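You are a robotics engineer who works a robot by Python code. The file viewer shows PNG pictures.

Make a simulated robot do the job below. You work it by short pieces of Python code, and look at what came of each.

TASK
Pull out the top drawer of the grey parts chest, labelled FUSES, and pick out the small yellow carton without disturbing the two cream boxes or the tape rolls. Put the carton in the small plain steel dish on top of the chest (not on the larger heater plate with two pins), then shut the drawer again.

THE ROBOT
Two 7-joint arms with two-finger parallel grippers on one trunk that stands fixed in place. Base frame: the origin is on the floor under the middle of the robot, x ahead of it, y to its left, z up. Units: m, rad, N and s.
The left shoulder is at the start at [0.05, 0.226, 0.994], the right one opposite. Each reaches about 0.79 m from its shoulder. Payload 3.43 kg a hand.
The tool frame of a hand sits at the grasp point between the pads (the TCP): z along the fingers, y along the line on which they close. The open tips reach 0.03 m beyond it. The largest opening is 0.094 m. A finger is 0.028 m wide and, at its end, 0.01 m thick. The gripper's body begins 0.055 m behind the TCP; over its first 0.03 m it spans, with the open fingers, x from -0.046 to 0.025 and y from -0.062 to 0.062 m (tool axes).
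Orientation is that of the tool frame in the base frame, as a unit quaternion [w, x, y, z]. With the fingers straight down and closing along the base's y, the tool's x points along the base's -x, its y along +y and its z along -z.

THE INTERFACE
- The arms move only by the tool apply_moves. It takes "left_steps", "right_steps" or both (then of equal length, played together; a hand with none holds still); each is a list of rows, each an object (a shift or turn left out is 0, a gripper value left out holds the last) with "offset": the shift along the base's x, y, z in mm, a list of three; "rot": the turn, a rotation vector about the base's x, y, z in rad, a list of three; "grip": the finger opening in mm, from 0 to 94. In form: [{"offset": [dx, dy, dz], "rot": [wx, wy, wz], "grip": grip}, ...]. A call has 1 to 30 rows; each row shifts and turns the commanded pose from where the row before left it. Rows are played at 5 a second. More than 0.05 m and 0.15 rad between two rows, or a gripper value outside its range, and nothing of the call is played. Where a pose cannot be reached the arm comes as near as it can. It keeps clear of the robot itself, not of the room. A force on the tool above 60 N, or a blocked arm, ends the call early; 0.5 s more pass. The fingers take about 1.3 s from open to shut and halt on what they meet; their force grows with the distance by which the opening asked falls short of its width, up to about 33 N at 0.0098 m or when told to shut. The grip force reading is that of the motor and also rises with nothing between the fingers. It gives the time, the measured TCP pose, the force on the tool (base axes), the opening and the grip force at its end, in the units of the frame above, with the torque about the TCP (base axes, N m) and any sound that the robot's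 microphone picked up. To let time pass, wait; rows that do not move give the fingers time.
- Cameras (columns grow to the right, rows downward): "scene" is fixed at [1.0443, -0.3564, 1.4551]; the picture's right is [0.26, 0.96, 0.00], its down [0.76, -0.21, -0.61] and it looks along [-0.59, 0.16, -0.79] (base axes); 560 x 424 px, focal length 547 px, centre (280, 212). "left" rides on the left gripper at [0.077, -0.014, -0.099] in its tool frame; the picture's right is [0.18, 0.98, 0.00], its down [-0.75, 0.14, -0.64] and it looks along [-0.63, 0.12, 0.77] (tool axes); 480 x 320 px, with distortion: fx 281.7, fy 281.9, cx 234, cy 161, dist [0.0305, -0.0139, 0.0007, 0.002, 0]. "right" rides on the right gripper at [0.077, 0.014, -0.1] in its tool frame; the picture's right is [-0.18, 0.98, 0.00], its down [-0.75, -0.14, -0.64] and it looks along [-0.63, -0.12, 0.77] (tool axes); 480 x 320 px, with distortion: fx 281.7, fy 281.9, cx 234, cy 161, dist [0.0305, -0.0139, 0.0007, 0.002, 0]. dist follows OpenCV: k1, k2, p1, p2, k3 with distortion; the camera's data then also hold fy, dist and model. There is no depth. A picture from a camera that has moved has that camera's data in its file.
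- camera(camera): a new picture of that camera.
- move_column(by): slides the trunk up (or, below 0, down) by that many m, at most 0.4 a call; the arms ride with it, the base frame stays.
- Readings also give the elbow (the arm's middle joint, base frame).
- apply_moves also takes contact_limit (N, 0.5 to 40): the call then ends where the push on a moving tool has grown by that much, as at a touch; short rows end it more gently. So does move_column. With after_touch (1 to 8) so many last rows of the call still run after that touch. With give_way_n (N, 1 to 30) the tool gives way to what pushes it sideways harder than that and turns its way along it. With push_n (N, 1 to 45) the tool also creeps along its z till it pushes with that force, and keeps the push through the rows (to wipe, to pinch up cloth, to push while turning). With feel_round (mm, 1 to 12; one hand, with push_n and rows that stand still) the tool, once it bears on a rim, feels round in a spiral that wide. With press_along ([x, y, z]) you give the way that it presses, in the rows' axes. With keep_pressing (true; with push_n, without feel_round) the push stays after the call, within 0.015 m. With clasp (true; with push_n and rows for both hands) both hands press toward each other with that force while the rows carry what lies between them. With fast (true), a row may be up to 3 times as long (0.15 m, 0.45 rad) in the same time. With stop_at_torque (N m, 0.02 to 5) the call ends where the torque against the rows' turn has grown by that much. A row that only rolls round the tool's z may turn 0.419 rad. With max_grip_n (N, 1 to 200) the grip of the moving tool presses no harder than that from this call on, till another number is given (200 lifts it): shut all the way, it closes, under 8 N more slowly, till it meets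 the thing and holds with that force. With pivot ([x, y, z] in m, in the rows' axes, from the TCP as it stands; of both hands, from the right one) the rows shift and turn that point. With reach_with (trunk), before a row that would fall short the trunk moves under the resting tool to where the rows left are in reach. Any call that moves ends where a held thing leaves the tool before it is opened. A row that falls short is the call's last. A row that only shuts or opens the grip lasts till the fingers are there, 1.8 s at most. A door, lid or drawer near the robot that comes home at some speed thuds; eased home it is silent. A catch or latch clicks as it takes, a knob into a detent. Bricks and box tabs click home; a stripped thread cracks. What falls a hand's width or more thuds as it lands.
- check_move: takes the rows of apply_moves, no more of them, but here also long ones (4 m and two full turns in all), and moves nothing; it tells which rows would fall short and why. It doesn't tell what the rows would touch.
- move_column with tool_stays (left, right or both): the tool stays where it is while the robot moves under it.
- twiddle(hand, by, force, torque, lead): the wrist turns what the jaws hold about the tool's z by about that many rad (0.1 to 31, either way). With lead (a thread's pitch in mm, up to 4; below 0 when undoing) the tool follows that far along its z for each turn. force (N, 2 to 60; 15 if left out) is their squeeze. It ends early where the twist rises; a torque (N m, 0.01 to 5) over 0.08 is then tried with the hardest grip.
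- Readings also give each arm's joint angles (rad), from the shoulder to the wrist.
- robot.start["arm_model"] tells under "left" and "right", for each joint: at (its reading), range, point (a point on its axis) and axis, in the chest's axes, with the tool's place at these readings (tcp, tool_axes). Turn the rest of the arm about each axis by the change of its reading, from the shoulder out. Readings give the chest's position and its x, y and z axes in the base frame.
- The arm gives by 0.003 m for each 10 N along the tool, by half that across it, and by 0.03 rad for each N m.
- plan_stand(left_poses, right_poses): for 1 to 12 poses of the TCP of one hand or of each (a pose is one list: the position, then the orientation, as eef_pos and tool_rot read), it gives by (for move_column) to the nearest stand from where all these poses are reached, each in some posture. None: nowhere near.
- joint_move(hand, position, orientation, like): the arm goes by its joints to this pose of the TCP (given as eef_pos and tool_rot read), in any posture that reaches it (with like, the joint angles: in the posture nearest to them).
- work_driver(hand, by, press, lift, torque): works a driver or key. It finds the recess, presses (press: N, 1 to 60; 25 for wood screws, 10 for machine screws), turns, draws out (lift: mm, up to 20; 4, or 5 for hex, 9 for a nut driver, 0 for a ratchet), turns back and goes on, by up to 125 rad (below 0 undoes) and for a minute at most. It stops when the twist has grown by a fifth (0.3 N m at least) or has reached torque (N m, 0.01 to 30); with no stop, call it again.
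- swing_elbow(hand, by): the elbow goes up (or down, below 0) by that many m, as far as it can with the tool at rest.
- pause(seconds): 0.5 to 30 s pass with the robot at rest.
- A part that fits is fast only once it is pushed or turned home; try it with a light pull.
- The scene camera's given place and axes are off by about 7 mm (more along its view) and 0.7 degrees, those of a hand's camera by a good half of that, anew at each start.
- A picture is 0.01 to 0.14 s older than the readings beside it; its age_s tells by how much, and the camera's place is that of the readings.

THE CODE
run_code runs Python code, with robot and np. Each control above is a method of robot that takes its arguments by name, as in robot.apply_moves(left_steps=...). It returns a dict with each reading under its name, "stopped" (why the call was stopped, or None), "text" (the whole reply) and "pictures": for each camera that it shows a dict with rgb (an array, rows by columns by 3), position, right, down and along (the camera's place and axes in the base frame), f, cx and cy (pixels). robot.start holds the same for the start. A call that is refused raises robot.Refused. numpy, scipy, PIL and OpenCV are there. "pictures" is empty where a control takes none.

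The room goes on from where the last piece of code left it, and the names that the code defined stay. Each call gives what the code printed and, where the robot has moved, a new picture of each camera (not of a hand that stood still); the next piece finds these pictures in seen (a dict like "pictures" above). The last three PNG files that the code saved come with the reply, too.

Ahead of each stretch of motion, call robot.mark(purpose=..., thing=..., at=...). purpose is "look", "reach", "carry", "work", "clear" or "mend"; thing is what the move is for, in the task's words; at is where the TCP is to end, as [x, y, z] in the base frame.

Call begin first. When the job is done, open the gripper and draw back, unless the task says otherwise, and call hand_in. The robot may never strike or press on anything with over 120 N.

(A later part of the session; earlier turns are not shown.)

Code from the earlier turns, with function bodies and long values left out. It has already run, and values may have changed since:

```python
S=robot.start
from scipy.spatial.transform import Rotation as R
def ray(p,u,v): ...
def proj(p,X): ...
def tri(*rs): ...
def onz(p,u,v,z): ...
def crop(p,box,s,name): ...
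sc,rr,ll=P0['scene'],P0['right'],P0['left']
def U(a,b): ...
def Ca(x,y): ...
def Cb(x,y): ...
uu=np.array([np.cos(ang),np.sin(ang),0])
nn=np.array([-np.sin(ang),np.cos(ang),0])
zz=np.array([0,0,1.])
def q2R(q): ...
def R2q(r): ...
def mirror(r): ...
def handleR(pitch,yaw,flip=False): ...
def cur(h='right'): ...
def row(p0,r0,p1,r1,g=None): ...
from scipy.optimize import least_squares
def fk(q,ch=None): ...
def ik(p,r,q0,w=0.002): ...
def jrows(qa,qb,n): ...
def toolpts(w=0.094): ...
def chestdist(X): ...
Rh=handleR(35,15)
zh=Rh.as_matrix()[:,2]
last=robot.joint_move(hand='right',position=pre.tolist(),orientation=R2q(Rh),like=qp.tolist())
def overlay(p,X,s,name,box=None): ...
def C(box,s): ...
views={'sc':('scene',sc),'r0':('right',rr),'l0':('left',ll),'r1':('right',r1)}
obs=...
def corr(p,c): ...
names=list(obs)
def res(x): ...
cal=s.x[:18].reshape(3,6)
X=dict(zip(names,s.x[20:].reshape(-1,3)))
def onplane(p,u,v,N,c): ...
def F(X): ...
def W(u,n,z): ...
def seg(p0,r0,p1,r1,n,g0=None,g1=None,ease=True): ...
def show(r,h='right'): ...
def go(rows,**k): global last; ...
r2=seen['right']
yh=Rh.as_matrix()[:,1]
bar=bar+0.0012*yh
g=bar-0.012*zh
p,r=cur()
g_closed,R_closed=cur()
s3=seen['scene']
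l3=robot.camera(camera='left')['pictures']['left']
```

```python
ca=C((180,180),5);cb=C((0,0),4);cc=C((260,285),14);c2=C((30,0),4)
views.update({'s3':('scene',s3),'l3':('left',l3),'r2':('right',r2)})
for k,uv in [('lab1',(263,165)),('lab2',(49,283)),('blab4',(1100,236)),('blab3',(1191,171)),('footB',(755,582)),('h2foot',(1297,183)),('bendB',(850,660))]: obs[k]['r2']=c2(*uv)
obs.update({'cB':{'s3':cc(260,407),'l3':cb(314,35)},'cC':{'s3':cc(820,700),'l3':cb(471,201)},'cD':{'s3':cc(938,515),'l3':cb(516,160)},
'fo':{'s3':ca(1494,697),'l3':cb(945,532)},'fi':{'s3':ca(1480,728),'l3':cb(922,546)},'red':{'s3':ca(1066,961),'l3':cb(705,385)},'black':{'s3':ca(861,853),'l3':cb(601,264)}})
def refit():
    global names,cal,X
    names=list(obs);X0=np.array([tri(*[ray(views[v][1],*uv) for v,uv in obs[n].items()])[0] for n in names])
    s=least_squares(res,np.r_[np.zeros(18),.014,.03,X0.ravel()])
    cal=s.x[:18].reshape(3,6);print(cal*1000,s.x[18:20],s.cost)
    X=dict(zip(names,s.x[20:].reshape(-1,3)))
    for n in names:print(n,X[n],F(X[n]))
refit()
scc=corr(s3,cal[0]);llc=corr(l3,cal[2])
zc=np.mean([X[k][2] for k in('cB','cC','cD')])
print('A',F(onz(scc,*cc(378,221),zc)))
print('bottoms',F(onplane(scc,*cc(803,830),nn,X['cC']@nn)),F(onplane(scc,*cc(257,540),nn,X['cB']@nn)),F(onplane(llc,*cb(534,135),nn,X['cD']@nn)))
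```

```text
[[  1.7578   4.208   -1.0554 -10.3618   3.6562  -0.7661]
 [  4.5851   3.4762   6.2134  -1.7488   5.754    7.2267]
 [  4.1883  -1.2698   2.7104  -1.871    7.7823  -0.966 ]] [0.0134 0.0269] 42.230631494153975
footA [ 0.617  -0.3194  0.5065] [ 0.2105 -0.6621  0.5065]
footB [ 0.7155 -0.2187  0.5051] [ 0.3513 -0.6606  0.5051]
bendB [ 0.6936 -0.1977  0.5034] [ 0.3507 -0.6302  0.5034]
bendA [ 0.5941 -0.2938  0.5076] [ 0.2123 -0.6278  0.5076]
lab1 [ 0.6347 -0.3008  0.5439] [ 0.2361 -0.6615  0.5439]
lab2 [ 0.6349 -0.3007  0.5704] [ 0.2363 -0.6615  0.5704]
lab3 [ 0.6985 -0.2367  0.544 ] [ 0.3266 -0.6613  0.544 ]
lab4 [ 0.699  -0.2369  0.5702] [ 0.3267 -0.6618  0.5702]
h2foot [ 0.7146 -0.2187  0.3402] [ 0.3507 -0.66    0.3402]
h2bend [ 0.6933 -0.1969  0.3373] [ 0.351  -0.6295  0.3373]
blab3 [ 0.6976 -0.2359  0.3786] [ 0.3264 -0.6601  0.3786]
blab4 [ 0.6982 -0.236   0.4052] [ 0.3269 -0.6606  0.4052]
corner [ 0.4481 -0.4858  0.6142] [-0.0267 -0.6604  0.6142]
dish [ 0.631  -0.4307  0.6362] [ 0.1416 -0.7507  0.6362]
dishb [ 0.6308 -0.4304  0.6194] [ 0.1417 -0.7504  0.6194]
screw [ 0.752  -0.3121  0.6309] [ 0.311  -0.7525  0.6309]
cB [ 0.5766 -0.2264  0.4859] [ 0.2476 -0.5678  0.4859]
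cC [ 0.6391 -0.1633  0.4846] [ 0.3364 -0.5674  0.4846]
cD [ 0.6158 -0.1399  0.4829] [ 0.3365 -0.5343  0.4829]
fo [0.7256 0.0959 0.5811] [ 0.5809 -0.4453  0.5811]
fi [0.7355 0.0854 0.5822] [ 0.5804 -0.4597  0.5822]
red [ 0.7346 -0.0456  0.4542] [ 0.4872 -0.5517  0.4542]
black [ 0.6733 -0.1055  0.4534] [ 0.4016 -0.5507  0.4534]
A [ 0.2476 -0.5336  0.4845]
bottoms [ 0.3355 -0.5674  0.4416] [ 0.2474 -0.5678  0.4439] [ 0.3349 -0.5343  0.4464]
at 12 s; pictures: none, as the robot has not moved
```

```python
from scipy.interpolate import CubicSpline, PchipInterpolator
from scipy.spatial.transform import Slerp
def downR(tilt,head):
    t,h=np.radians(tilt),np.radians(head);d=np.array([np.cos(h),np.sin(h),0])
    z=d*np.sin(t)-zz*np.cos(t);y=np.cross(zz,d);return R.from_matrix(np.stack([np.cross(y,z),y,z],1))
def path(wps,n):
    # smooth curve through waypoints (p,R,grip), eased at both ends
    P=np.array([w[0] for w in wps]);Rs=R.concatenate([w[1] for w in wps])
    L=np.r_[0,np.cumsum([max(np.linalg.norm(P[i+1]-P[i]),0.25*(Rs[i+1]*Rs[i].inv()).magnitude()) for i in range(len(P)-1)])]
    B=np.stack([uu,nn,zz]);cs=PchipInterpolator(L,P@B.T);rv=PchipInterpolator(L,(Rs*Rs[0].inv()).as_rotvec())
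    ts=np.linspace(0,1,n+1);s=np.clip((0.35*ts+0.65*(1-np.cos(np.pi*ts))/2)*L[-1],0,L[-1])
    Ps=cs(s)@B;Rr=R.from_rotvec(rv(s))*Rs[0]
    G=[None]*(n+1) if wps[0][2] is None else np.interp(s,L,[w[2] for w in wps])
    rows=[row(Ps[i],Rr[i],Ps[i+1],Rr[i+1],G[i+1]) for i in range(n)]
    print('max step',max(np.linalg.norm(x['offset']) for x in rows).round(1),max(np.linalg.norm(x['rot']) for x in rows).round(3))
    return rows,Ps,Rr
def mid(a,b,t): return Slerp([0,1],R.concatenate([a,b]))(t)
ex=0.05
p,r=cur();p1=p+nn*ex
Rp=downR(22,45);Rd=downR(22,-8)
gp=W(0.286,-0.548+ex,0.485)
n1=p1@nn
w=[(p1,Rh,30),(p1-zh*0.035,Rh,30),(W(0.26,n1+0.02,0.61),mid(Rh,Rp,0.35),40),(W(0.26,n1-0.06,0.665),mid(Rh,Rp,0.8),60),(gp+W(-0.015,0,0.14),Rp,64),(gp+W(-0.008,0,0.07),Rp,64)]
rows1,Ps,Rr=path(w,20)
dish=np.array([0.629,-0.431,0.62])
w2=[(gp,Rp,None),(gp+zz*0.13,Rp,None),(W(0.23,-0.57,0.725),mid(Rp,Rd,0.4),None),(dish+zz*0.10,Rd,None),(dish+zz*0.045,Rd,None)]
rows2,_,_=path(w2,8)
print(robot.check_move(right_steps=[row(p,r,p1,Rh)]+rows1+[row(w[-1][0],Rp,gp,Rp)]+rows2)['text'])
q=np.array(last['right_joint angles'])
for a,b,_ in w+w2:
    q,e=ik(a,b,q);print(F(a),q.round(2),round(e,4),fk(q)[2][3])
overlay(corr(sc,cal[0]),np.array(S['left_eef_pos'])+q2R(S['left_tool_rot']).apply(toolpts()),6,'a.png',(380,0,530,110))
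overlay(scc,p+r.apply(toolpts(0.012)),7,'b.png',(280,140,390,270))
```

```text
max step 32.7 0.12
max step 99.2 0.297
every row is in reach
[ 0.2726 -0.3452  0.5137] [ 0.84  0.05 -1.97  1.23  0.05 -1.58  0.87] 0.0 [ 0.2706 -0.2226  0.784 ]
[ 0.2635 -0.3175  0.5331] [ 0.84  0.05 -1.97  1.35  0.05 -1.69  0.87] 0.0 [ 0.2712 -0.2224  0.7846]
[ 0.26   -0.3252  0.61  ] [ 0.98  0.3  -1.76  1.79  0.29 -1.62  0.79] 0.0 [ 0.2938 -0.2972  0.8264]
[ 0.26   -0.4052  0.665 ] [ 1.08  0.64 -1.47  1.84  0.8  -1.23  0.46] 0.0 [ 0.2752 -0.391   0.8736]
[ 0.271 -0.498  0.625] [ 1.02  0.64 -1.34  1.39  1.18 -1.   -0.05] 0.0 [ 0.2689 -0.3914  0.8628]
[ 0.278 -0.498  0.555] [ 0.93  0.53 -1.36  1.17  1.17 -0.86 -0.15] 0.0 [ 0.2703 -0.3616  0.8339]
[ 0.286 -0.498  0.485] [ 0.85  0.35 -1.35  0.83  1.23 -0.73 -0.36] 0.0 [ 0.2722 -0.312   0.8046]
[ 0.286 -0.498  0.615] [ 1.01  0.58 -1.33  1.31  1.17 -1.   -0.08] 0.0 [ 0.276  -0.3753  0.8557]
[ 0.23  -0.57   0.725] [ 1.14  0.81 -1.23  1.51  1.18 -1.2   0.25] 0.0 [ 0.2552 -0.4321  0.9057]
[ 0.14   -0.7495  0.72  ] [ 1.2   0.79 -1.17  0.92  1.2  -1.14  0.25] 0.0 [ 0.2647 -0.4272  0.9182]
[ 0.14   -0.7495  0.665 ] [ 1.12  0.72 -1.18  0.8   1.2  -1.02  0.2 ] 0.0 [ 0.2692 -0.4126  0.8965]
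at 12 s; pictures: scene, a.png, b.png
```

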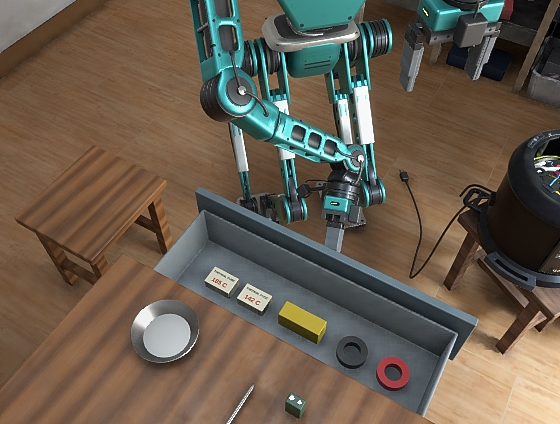

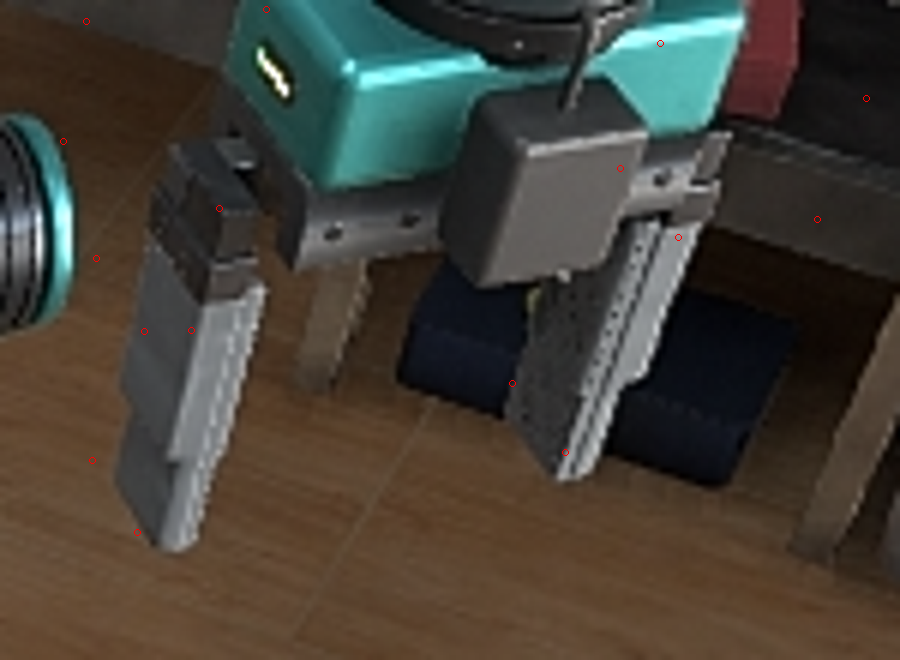

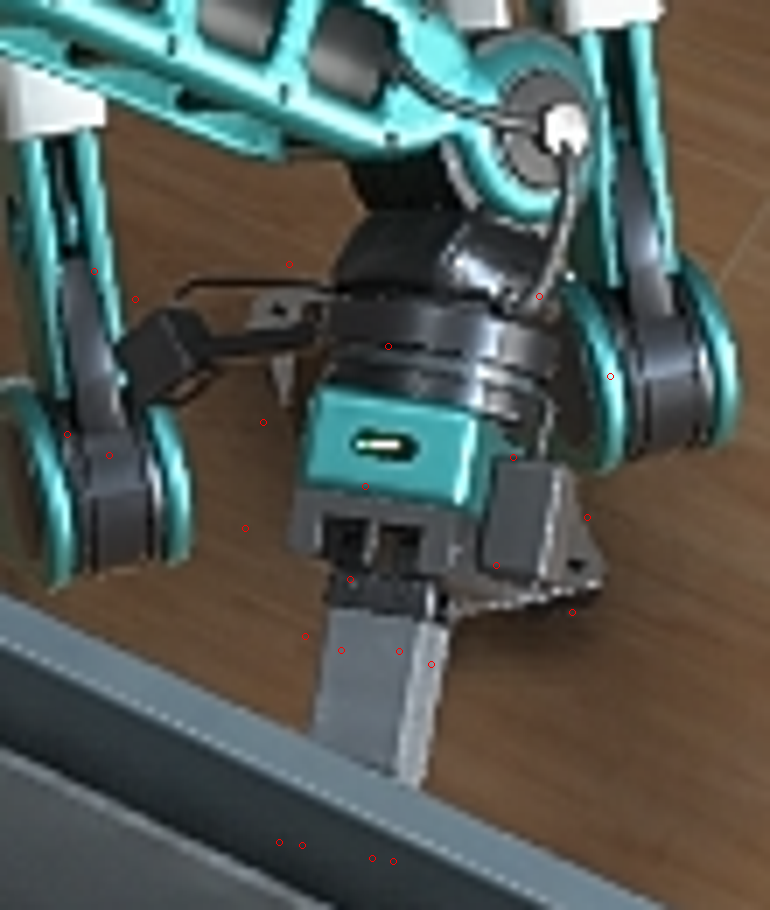

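```python
robot.mark(purpose='work',thing='top drawer labelled FUSES',at=p1.tolist())
go(seg(p,Rh,p1,Rh,8,ease=False),contact_limit=12)
def boxdist(X,lo,hi):
    Y=X@np.stack([uu,nn,zz]).T;d=np.maximum(np.array(lo)-Y,Y-np.array(hi))
    return np.where((d>0).any(1),np.linalg.norm(np.maximum(d,0),axis=1),d.max(1))
def dense(w):
    P=[]
    for x in(-.014,.014):
        for s in(-1,1):
            for z in np.linspace(.03,-.055,12): P+=[[x,s*(w/2+(.01 if z>.005 else .016)),z],[x,s*w/2,z]]
    for x in(-.046,.025):
        for y in np.linspace(-.062,.062,9):
            for z in np.linspace(-.055,-.2,10):P.append([x,y,z])
    for y in(-.01,.04):
        for z in(-.08,-.13):P.append([.1,y,z])
    return np.array(P)
def clear(Ps,Rr,G,nf):
    o=[]
    for a,b,gw in zip(Ps,Rr,G):
        Q=a+b.apply(dense(gw/1000))
        o.append([boxdist(Q,(-.03,nf-.025,.42),(.59,nf,.587)).min(),np.hypot(Q@nn-(nf+.036),Q[:,2]-.508).min()-.006,chestdist(Q).min()])
    return (np.array(o).T*1000).round().astype(int)
p_open,R_open=cur();dopen=(p_open-g_closed)@nn;nf=-0.660+dopen;print(dopen,nf)
print(clear(Ps[1:],Rr[1:],[x['grip'] for x in rows1],nf))
```

```text
stopped: None t 14.9 pos [0.438, -0.0495, 0.5144] unz [ 0.2747 -0.3447  0.5144] F(unz) [-2.5 -3.6  2.9] T [-0.08, -0.2, -0.03] open 0.0118 ff 33.2 q [0.841, 0.042, -1.988, 1.223, 0.052, -1.58, 0.881] chest [-0.0003, 0.0003, 0.995]
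    ["right joints allow a turn about the tool's z of: [2.618, -4.189]"]
0.26940768363207457 -0.39059231636792546
[[ 14  25  32  31  29  26  26  30  38  43  41  37  31  36  41  40  35  34  29  23]
 [  7   5  13  15  27  44  62  76  90 103 112 117 123 128 127 118 109 102  98  96]
 [278 290 296 295 293 290 286 275 255 230 205 179 147 120 104  99  96  95  95  95]]
at 15 s; pictures: scene, right
```

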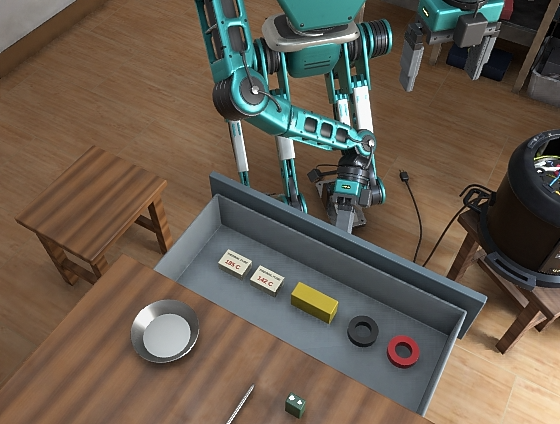

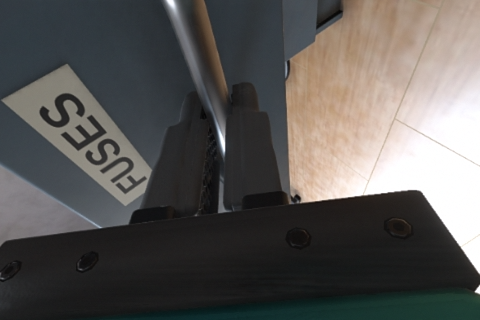

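```python
s4=seen['scene'];l4=robot.camera(camera='left')['pictures']['left']
robot.mark(purpose='clear',thing='handle of the top drawer labelled FUSES',at=(p_open-zh*0.035).tolist())
go([{'grip':28}])
p,r=cur();p_rel,R_rel=p.copy(),r
n1=p@nn;gp=W(0.286,-0.500,0.485)
w=[(p,Rh,28),(p-zh*0.018,Rh,28),(p-zh*0.036,Rh,28),(W(0.26,n1+0.022,0.61),mid(Rh,Rp,0.35),40),(W(0.26,n1-0.06,0.665),mid(Rh,Rp,0.8),60),(gp+W(-0.015,0,0.14),Rp,60),(gp+W(-0.006,0,0.06),Rp,60)]
rows1,Ps,Rr=path(w,21)
cl=clear(Ps[1:],Rr[1:],[x['grip'] for x in rows1],nf);print(cl)
ck=robot.check_move(right_steps=rows1)['text'];print(ck)
assert 'every row' in ck and cl.min()>2
robot.mark(purpose='reach',thing='small yellow carton',at=gp.tolist())
go(rows1)
```

```text
stopped: None t 15.8 pos [0.4376, -0.0491, 0.5143] unz [ 0.2747 -0.3441  0.5143] F(unz) [0.5 0.2 0. ] T [-0.01, 0.01, -0.01] open 0.0278 ff 0.0 q [0.841, 0.042, -1.988, 1.225, 0.052, -1.58, 0.88] chest [-0.0001, 0.0004, 0.995]
    ["right joints allow a turn about the tool's z of: [2.618, -4.189]"]
max step 32.3 0.118
[[ 13  22  34  34  32  29  28  30  35  46  42  38  32  35  44  44  40  38  33  25  22]
 [  7   7  12  16  26  42  60  74  87 100 110 115 121 128 131 125 116 108 103 100  99]
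 [277 286 299 298 296 293 290 282 264 239 213 189 158 128 106  99  95  93  93  93  93]]
every row is in reach
stopped: None t 20.4 pos [0.5493, -0.1552, 0.543] unz [ 0.2787 -0.4982  0.543 ] F(unz) [-0.3 -0.   0.1] T [0.01, -0.01, -0.03] open 0.0589 ff 0.0 q [0.963, 0.513, -1.461, 1.127, 1.215, -0.792, -0.148] chest [-0.0001, 0.0004, 0.9952]
    ["right joints allow a turn about the tool's z of: [3.316, -2.793]"]
at 20 s; pictures: scene, right
```

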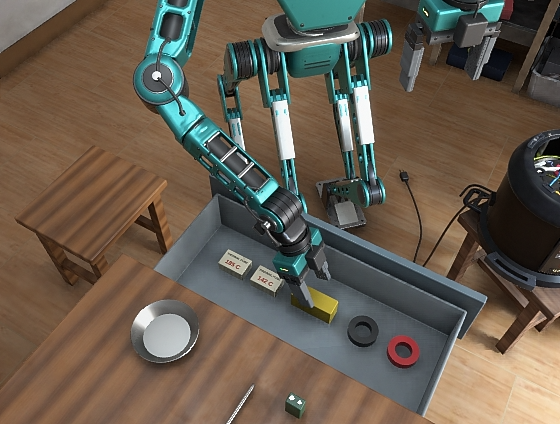

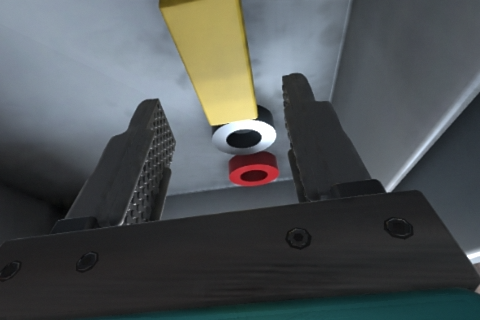

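```python
r5=seen['right'];r5c=corr(r5,cal[1])
cor=[W(u,n+0.0505,0.4845) for u in(0.2476,0.3365) for n in(-0.5677,-0.534)]
overlay(r5c,cor,6,'a.png',(120,0,330,195))
crop(s4,(275,268,360,338),14,'c.png');crop(l4,(60,0,240,120),7,'b.png')
```

```text
at 20 s; pictures: a.png, c.png, b.png
```

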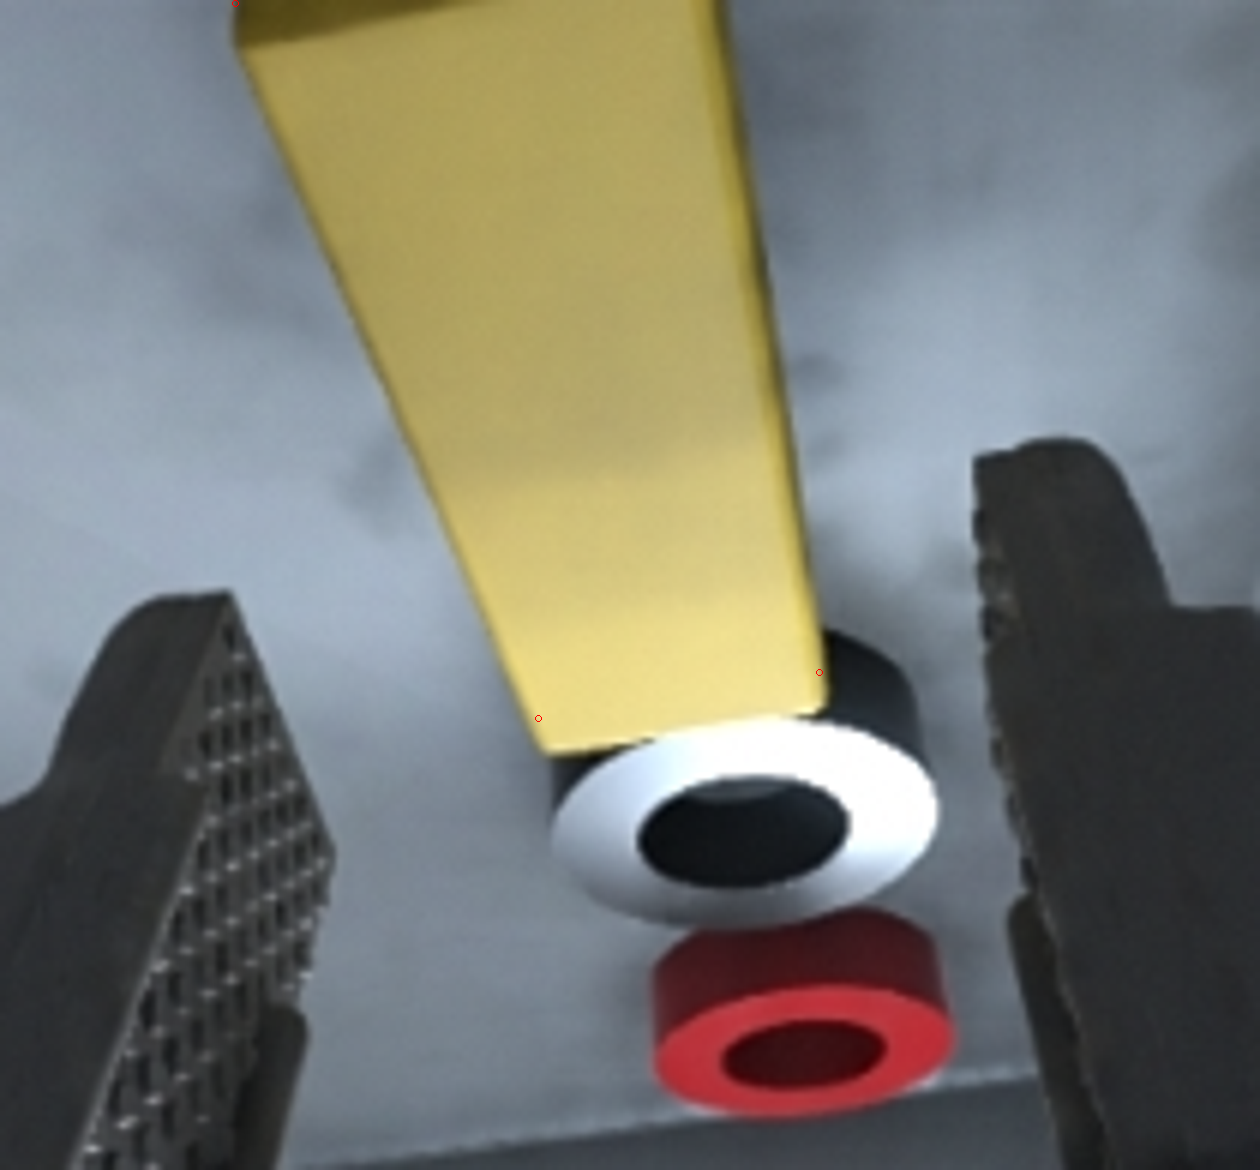

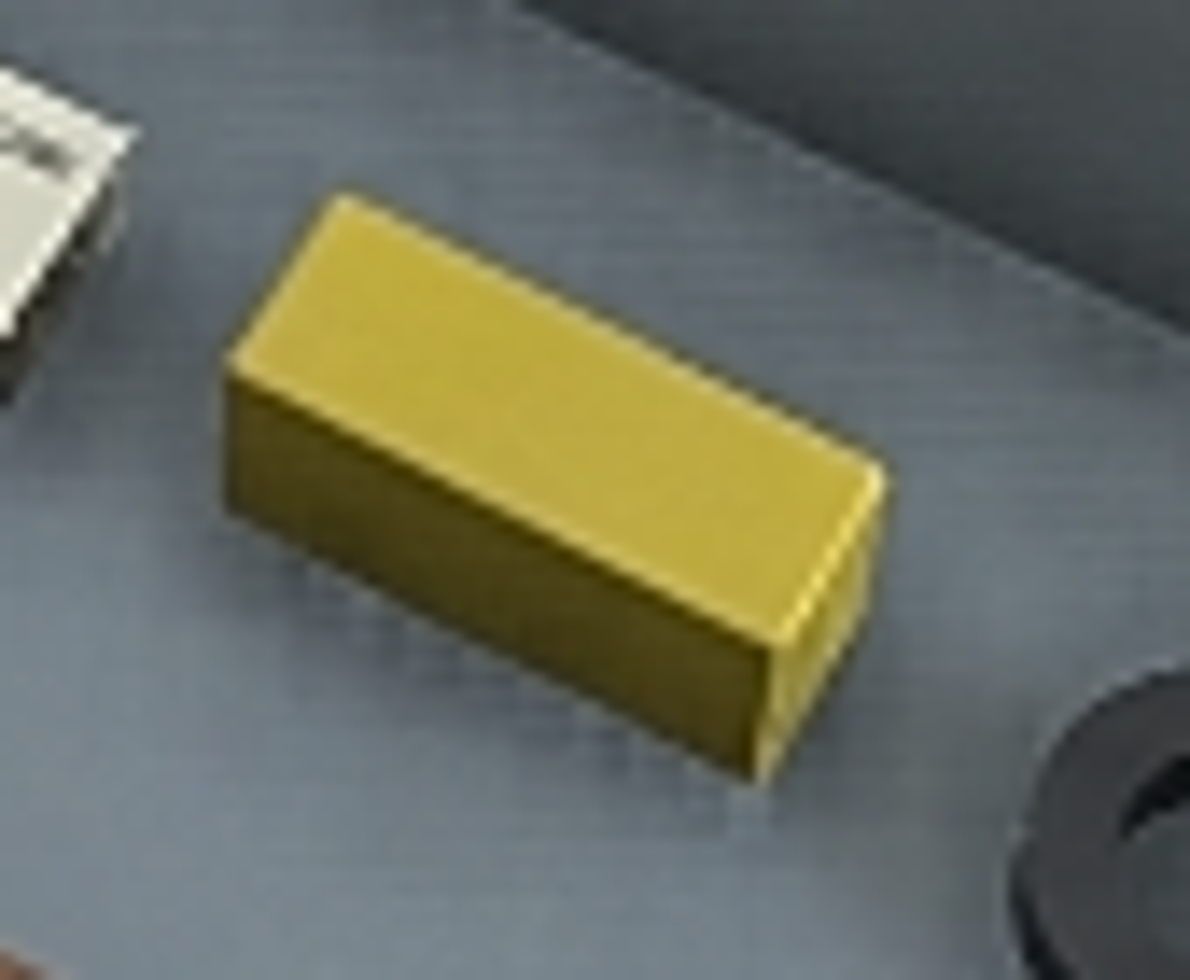

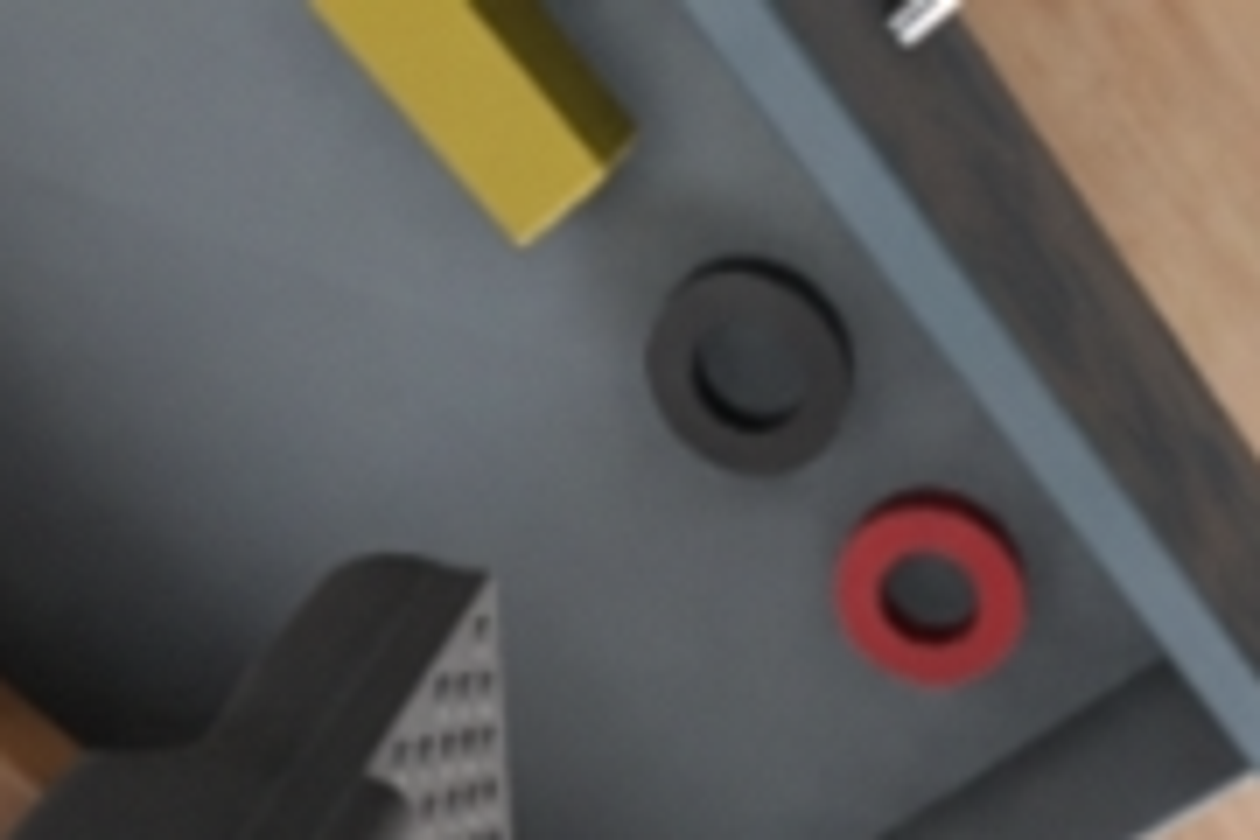

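```python
c5=C((120,0),6);c4=C((275,268),14);cl4=C((60,0),7)
views.update({'s4':('scene',s4),'l4':('left',l4),'r5':('right',r5)})
obs.update({'kB':{'s4':c4(226,364),'r5':c5(236,50)},'kC':{'s4':c4(778,648),'l4':cl4(524,250),'r5':c5(547,757)},'kD':{'s4':c4(892,470),'l4':cl4(606,178),'r5':c5(828,708)},
'red2':{'l4':cl4(931,596),'r5':c5(805,1051)},'black2':{'l4':cl4(750,373),'r5':c5(745,829)}})
refit()
```

```text
[[ 1.1274  3.8215 -0.7461 -8.2892  4.0603 -3.9746]
 [ 4.5278  3.3196  6.4461 -1.8265  5.9579  7.4003]
 [ 4.2723 -1.4283  2.5965 -2.9284  7.2353  0.1738]] [0.0134 0.027 ] 44.97557824064422
footA [ 0.6169 -0.3193  0.5065] [ 0.2105 -0.662   0.5065]
footB [ 0.7156 -0.2188  0.505 ] [ 0.3513 -0.6607  0.505 ]
bendB [ 0.6938 -0.1977  0.5033] [ 0.3507 -0.6304  0.5033]
bendA [ 0.594  -0.2937  0.5075] [ 0.2123 -0.6277  0.5075]
lab1 [ 0.6347 -0.3007  0.5438] [ 0.2361 -0.6614  0.5438]
lab2 [ 0.6349 -0.3007  0.5703] [ 0.2363 -0.6615  0.5703]
lab3 [ 0.6985 -0.2367  0.5439] [ 0.3265 -0.6613  0.5439]
lab4 [ 0.699  -0.237   0.5701] [ 0.3267 -0.6618  0.5701]
h2foot [ 0.7149 -0.2187  0.3401] [ 0.3509 -0.6601  0.3401]
h2bend [ 0.6935 -0.1969  0.3371] [ 0.3511 -0.6297  0.3371]
blab3 [ 0.6978 -0.236   0.3785] [ 0.3266 -0.6603  0.3785]
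blab4 [ 0.6984 -0.236   0.405 ] [ 0.327  -0.6607  0.405 ]
corner [ 0.4473 -0.4852  0.6157] [-0.0268 -0.6594  0.6157]
dish [ 0.6297 -0.43    0.6373] [ 0.1412 -0.7493  0.6373]
dishb [ 0.6295 -0.4297  0.6205] [ 0.1413 -0.749   0.6205]
screw [ 0.7506 -0.3111  0.6326] [ 0.3108 -0.7507  0.6326]
cB [ 0.5756 -0.2252  0.489 ] [ 0.2478 -0.5662  0.489 ]
cC [ 0.6378 -0.1623  0.488 ] [ 0.3362 -0.5657  0.488 ]
cD [ 0.6145 -0.139   0.4865] [ 0.3363 -0.5328  0.4865]
fo [0.7236 0.0956 0.5852] [ 0.5793 -0.4441  0.5852]
fi [0.7334 0.0851 0.5862] [ 0.5788 -0.4584  0.5862]
red [ 0.7328 -0.0451  0.4584] [ 0.4863 -0.55    0.4584]
black [ 0.6718 -0.1047  0.4574] [ 0.401  -0.5491  0.4574]
kB [ 0.5402 -0.1904  0.4904] [ 0.2473 -0.5166  0.4904]
kC [ 0.603  -0.1272  0.4902] [ 0.3364 -0.5163  0.4902]
kD [ 0.5797 -0.1037  0.4896] [ 0.3366 -0.4832  0.4896]
red2 [ 0.6961 -0.0097  0.4633] [ 0.4853 -0.4991  0.4633]
black2 [ 0.6361 -0.0699  0.4634] [ 0.4003 -0.4992  0.4634]
at 20 s; pictures: none, as the robot has not moved
```

```python
cart=W(0.292,-0.4998,0.4695)
gp=W(0.287,-0.4998,0.487)
p,r=cur()
robot.mark(purpose='reach',thing='small yellow carton',at=gp.tolist())
go(seg(p,r,gp,Rp,6))
if last['stopped'] is None and np.linalg.norm(last['right_force'])<3:
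    go([{'grip':0}],max_grip_n=12)
```

```text
stopped: None t 22.1 pos [0.5573, -0.1511, 0.4894] unz [ 0.2872 -0.5009  0.4894] F(unz) [0.1 0.6 0. ] T [0.0, 0.0, 0.05] open 0.0589 ff 0.1 q [0.888, 0.356, -1.424, 0.82, 1.299, -0.705, -0.358] chest [-0.0001, 0.0004, 0.9952]
    ["right joints allow a turn about the tool's z of: [3.491, -2.618]"]
stopped: None t 24.2 pos [0.5575, -0.1519, 0.487] unz [ 0.2868 -0.5016  0.487 ] F(unz) [-1.   0.1  0. ] T [0.01, 0.0, 0.0] open 0.0382 ff 9.9 q [0.887, 0.356, -1.424, 0.819, 1.299, -0.703, -0.36] chest [-0.0001, 0.0004, 0.9952]
    ["right joints allow a turn about the tool's z of: [3.491, -2.618]"]
at 24 s; pictures: scene, right
```

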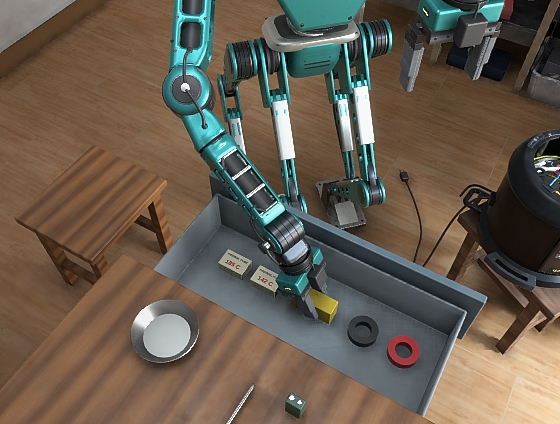

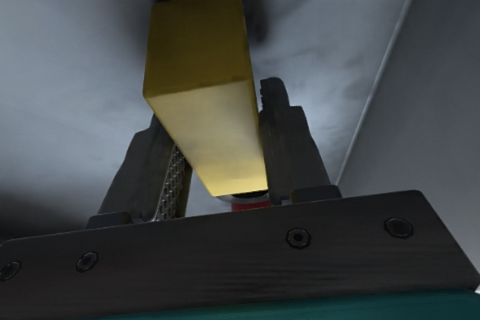

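```python
last=robot.pause(seconds=0.5);show(last)
r6=robot.camera(camera='right')['pictures']['right'];crop(r6,(80,0,350,230),4,'a.png')
```

```text
stopped: None t 24.7 pos [0.5575, -0.1519, 0.4871] unz [ 0.2868 -0.5016  0.4871] F(unz) [-0.6 -0.2  0.5] T [0.0, 0.02, 0.02] open 0.0382 ff 9.6 q [0.887, 0.356, -1.424, 0.819, 1.299, -0.703, -0.36] chest [-0.0001, 0.0004, 0.9952]
at 25 s; pictures: scene, a.png
```

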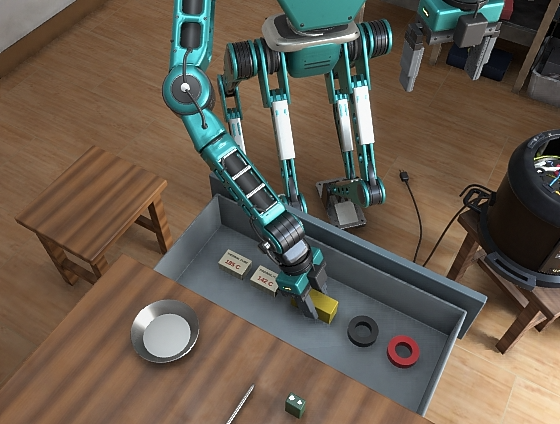

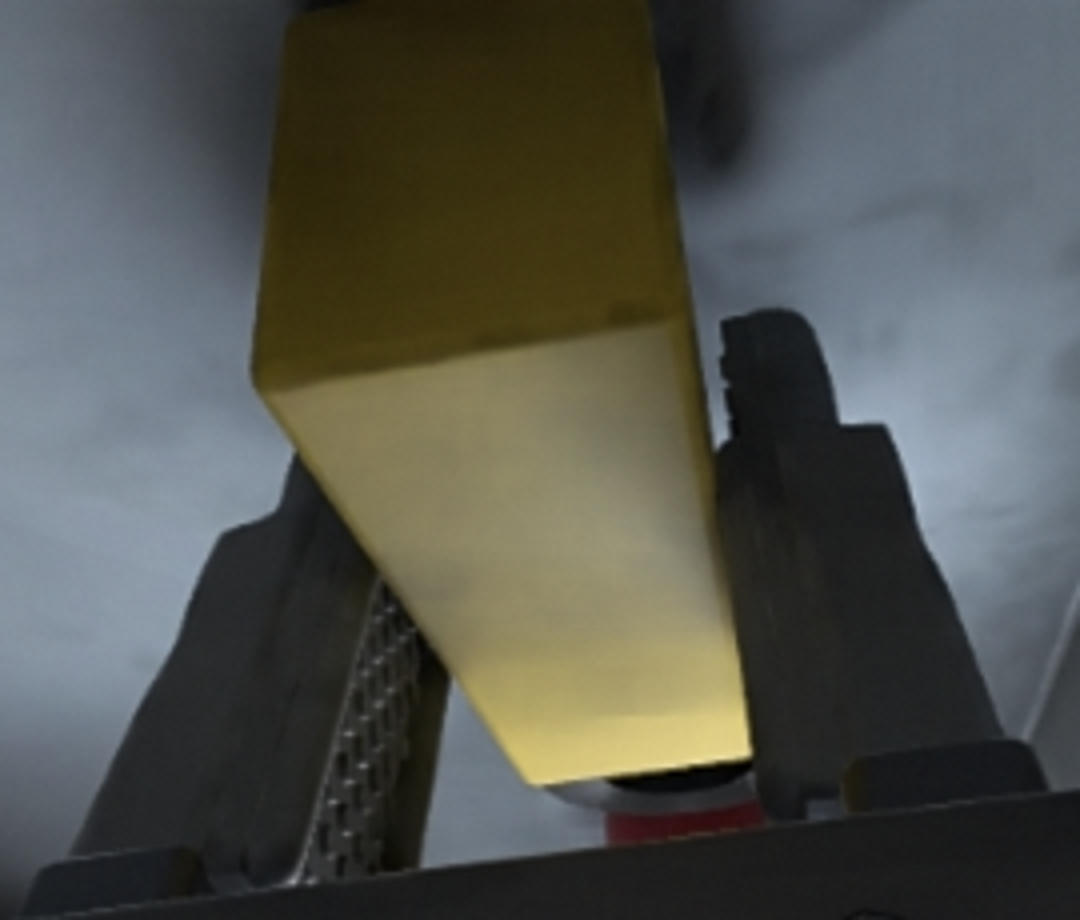

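```python
p,r=cur();cart=W(0.292,p@nn,0.4695);off=r.inv().apply(cart-p);R_grasp=r;print(off)
dish=np.array([0.630,-0.430,0.621])
Rd=R.from_rotvec(zz*np.radians(-53))*r
tp=dish+zz*0.060-Rd.apply(off);print(tp)
w2=[(p,r,None),(p+zz*0.06,r,None),(p+zz*0.13+W(-0.005,-0.005,0),r,None),(W(0.235,-0.57,0.72),mid(r,Rd,0.35),None),(tp+W(0.012,0.03,0.022),mid(r,Rd,0.95),None),(tp,Rd,None)]
rows2,Ps,Rr=path(w2,22)
print(clear(Ps,Rr,[38]*len(Ps),nf))
cp=np.array([r.inv().apply(cart+W(a,b,c)-p) for a in(-.045,.045) for b in(-.018,.018) for c in(-.021,.021)])
print([int(1000*chestdist(a+b.apply(cp)).min()) for a,b in zip(Ps,Rr)])
ck=robot.check_move(right_steps=rows2)['text'];print(ck);assert 'every row' in ck
robot.mark(purpose='carry',thing='small yellow carton',at=(tp-zz*0.03).tolist())
go(rows2)
```

```text
[ 0.0018 -0.      0.0183]
[ 0.6249 -0.4293  0.6986]
max step 34.0 0.104
[[ 24  24  24  24  24  29  47  58  67  87 116 143 162 180 199 208 219 229 240 249 253 254 255]
 [ 82  84  89  96 107 114 121 134 151 178 208 236 254 270 290 302 312 323 333 342 345 346 346]
 [ 91  91  91  91  91  91  90  90  96 105  96  91  82  71  62  60  60  60  60  60  54  45  38]]
[135, 135, 135, 135, 135, 135, 133, 131, 126, 113, 97, 86, 73, 60, 54, 54, 54, 54, 54, 54, 48, 39, 32]
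every row is in reach
stopped: None t 29.5 pos [0.6256, -0.4283, 0.6997] unz [ 0.1395 -0.7452  0.6997] F(unz) [-0.6 -0.8 -0.2] T [-0.01, -0.03, -0.02] open 0.0382 ff 10.4 q [1.213, 0.803, -1.3, 0.93, 1.267, -1.056, 0.278] chest [-0.0001, 0.0004, 0.9951]
    ["right joints allow a turn about the tool's z of: [2.793, -3.316]"]
at 29 s; pictures: scene, right
```

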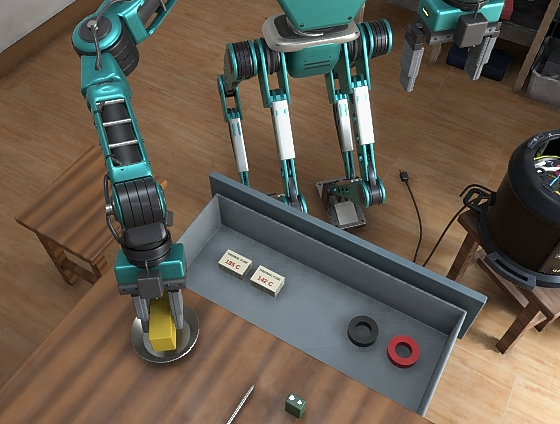

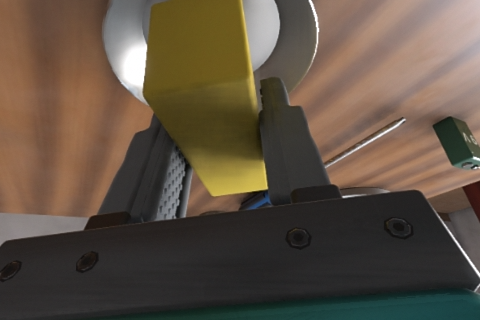

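```python
r7=seen['right'];s7=seen['scene'];r7c=corr(r7,cal[1]);scc=corr(s7,cal[0])
def circ(c,rad,n=36): return [np.array(c)+rad*np.array([np.cos(t),np.sin(t),0]) for t in np.linspace(0,2*np.pi,n,endpoint=False)]
p,r=cur()
overlay(r7c,circ(X['dish'],0.056)+circ(X['dishb'],0.0385)+list(p+r.apply(cp)),5,'a.png',(80,0,340,210))
overlay(scc,circ(X['dish'],0.056)+circ(X['dishb'],0.0385)+list(p+r.apply(cp)),11,'b.png',(115,275,215,375))
```

```text
at 29 s; pictures: a.png, b.png
```

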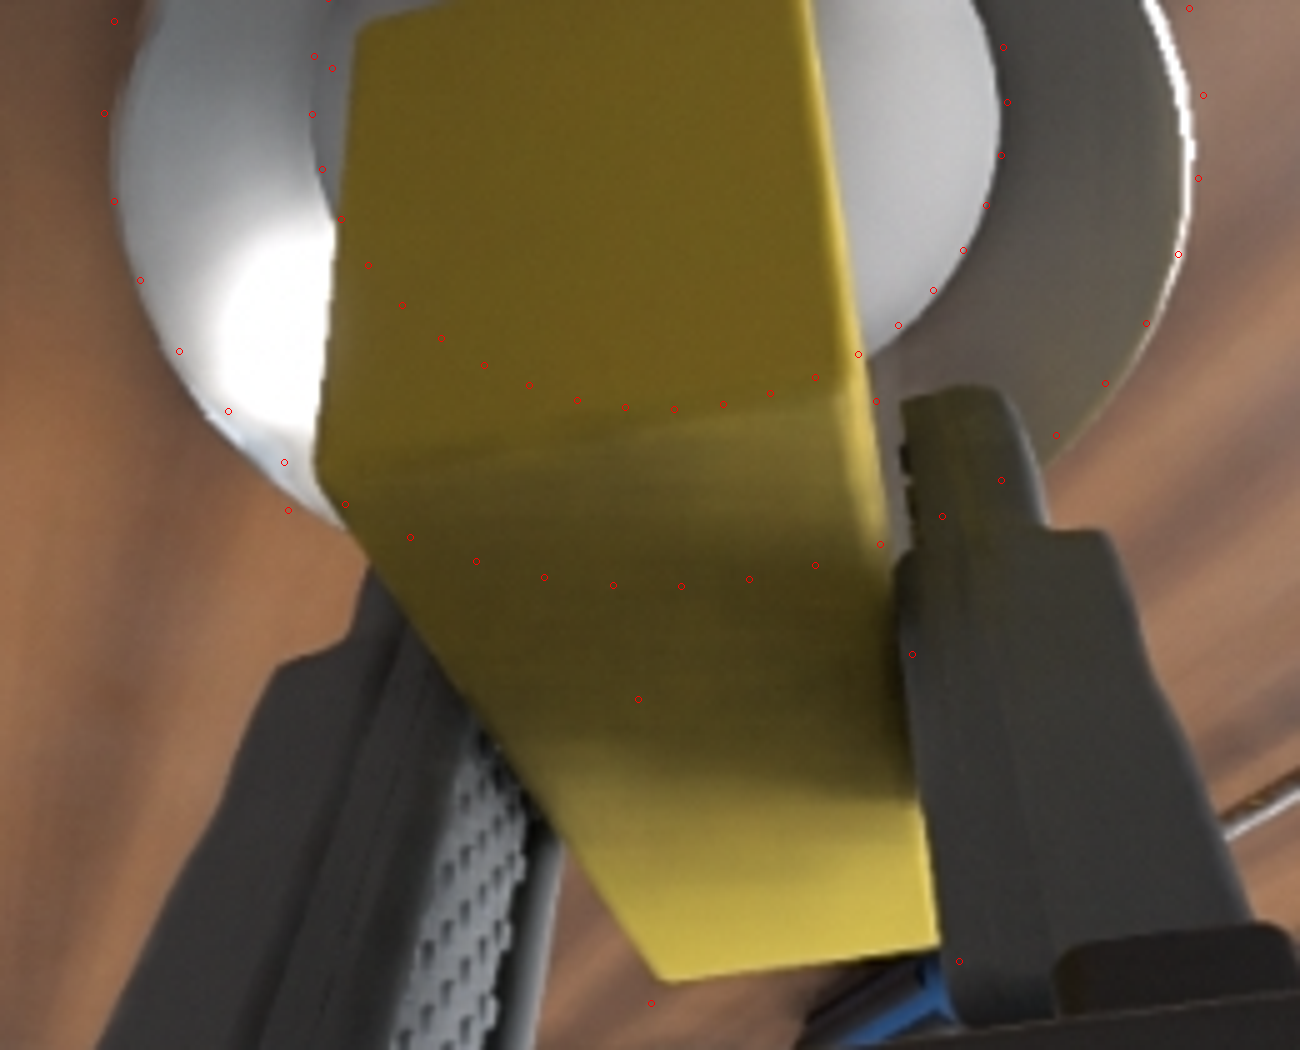

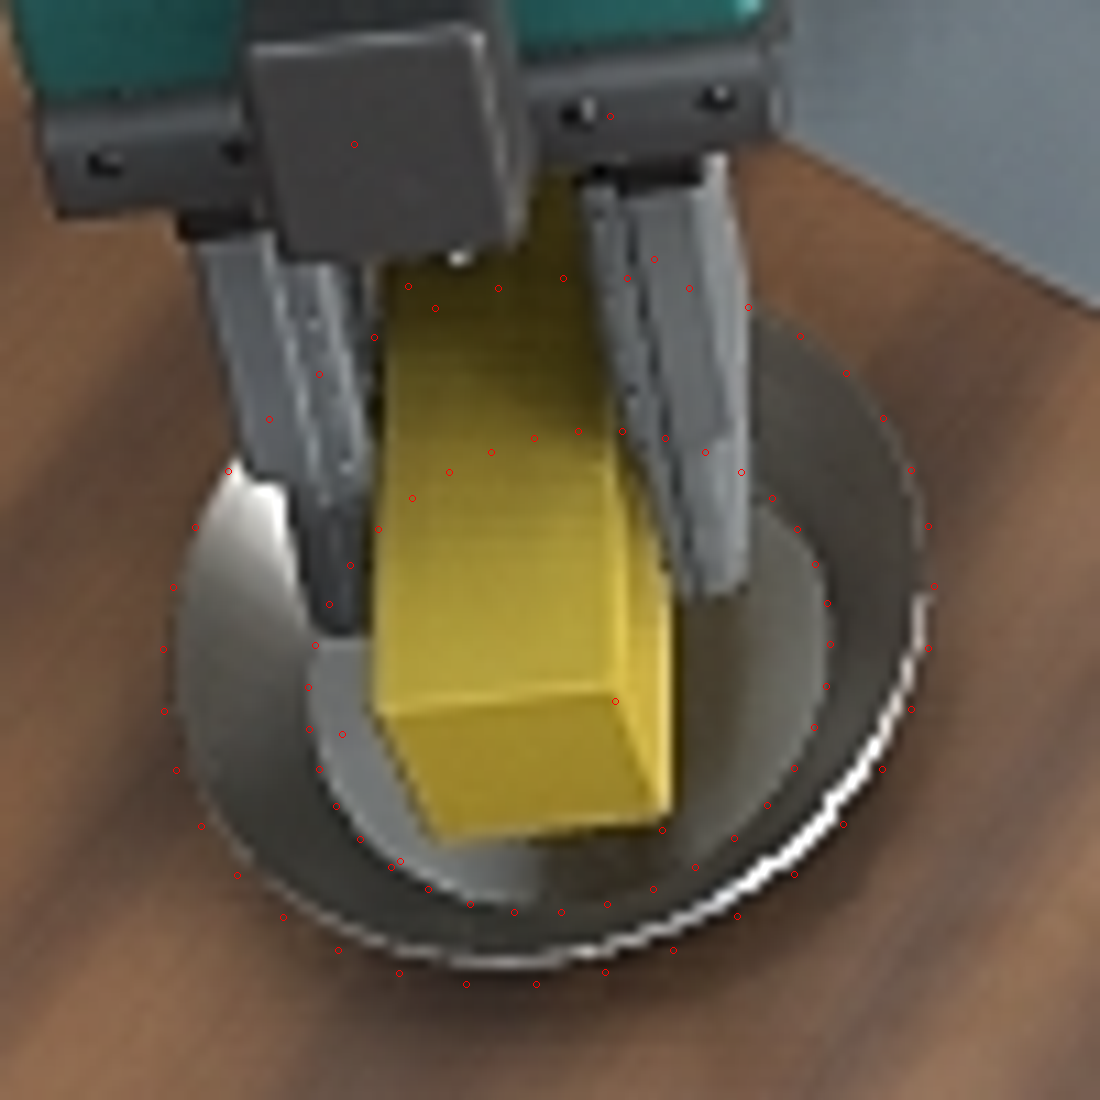

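```python
tgt=np.array([0.632,-0.4312,0.652])-Rd.apply(off);print(tgt)
robot.mark(purpose='carry',thing='small yellow carton',at=tgt.tolist())
a=tgt+zz*0.008
rows=seg(p,r,a,Rd,5,ease=False)+[{'offset':[0,0,-2]}]*9
go(rows,contact_limit=2.0)
```

```text
[ 0.6269 -0.4305  0.6696]
stopped: stopped in row 6 (right hand): the force on the tool changed by as much as was asked; the commanded pose now lies on the row's line, as far along as the tool got t 31.2 pos [0.6255, -0.43, 0.6799] unz [ 0.1382 -0.7464  0.6799] F(unz) [0.1 0.1 0.3] T [-0.02, 0.02, -0.01] open 0.0382 ff 9.4 q [1.183, 0.775, -1.293, 0.873, 1.267, -1.018, 0.25] chest [-0.0001, 0.0004, 0.9951]
    ["right joints allow a turn about the tool's z of: [2.793, -3.142]", "stopped in row 6 (right hand): the force on the tool changed by as much as was asked; the commanded pose now lies on the row's line, as far along as the tool got"]
at 31 s; pictures: scene, right
```

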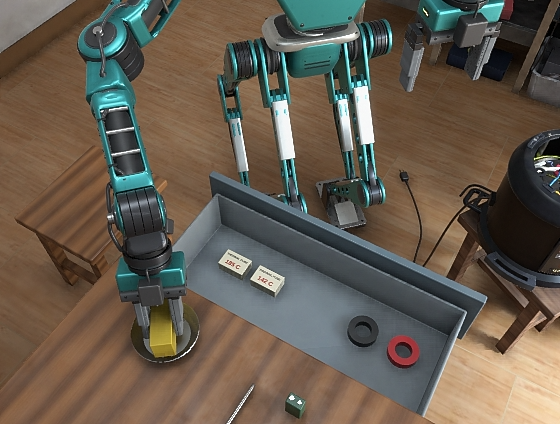

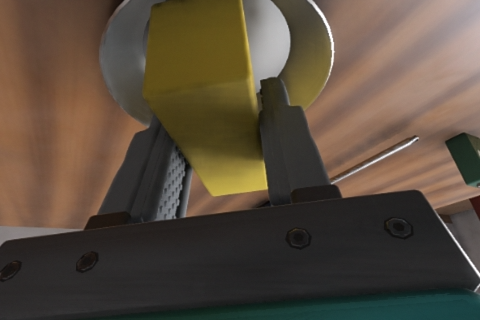

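```python
r8=seen['right'];s8=seen['scene'];r8c=corr(r8,cal[1]);scc=corr(s8,cal[0]);p,r=cur()
overlay(r8c,circ(X['dish']+[.002,0,0],0.055)+circ(X['dishb']+[.002,0,0],0.038),5,'a.png',(80,0,350,210))
overlay(scc,circ(X['dish'],0.055)+circ(X['dishb'],0.038)+list(p+r.apply(cp)),11,'b.png',(115,275,215,375))
print(p+r.apply(cp))
```

```text
[[ 0.5837 -0.4424  0.6412]
 [ 0.5836 -0.4424  0.6832]
 [ 0.5887 -0.4067  0.6412]
 [ 0.5885 -0.4067  0.6832]
 [ 0.6729 -0.4547  0.6414]
 [ 0.6728 -0.4547  0.6834]
 [ 0.6778 -0.419   0.6415]
 [ 0.6777 -0.419   0.6835]]
at 31 s; pictures: a.png, b.png
```

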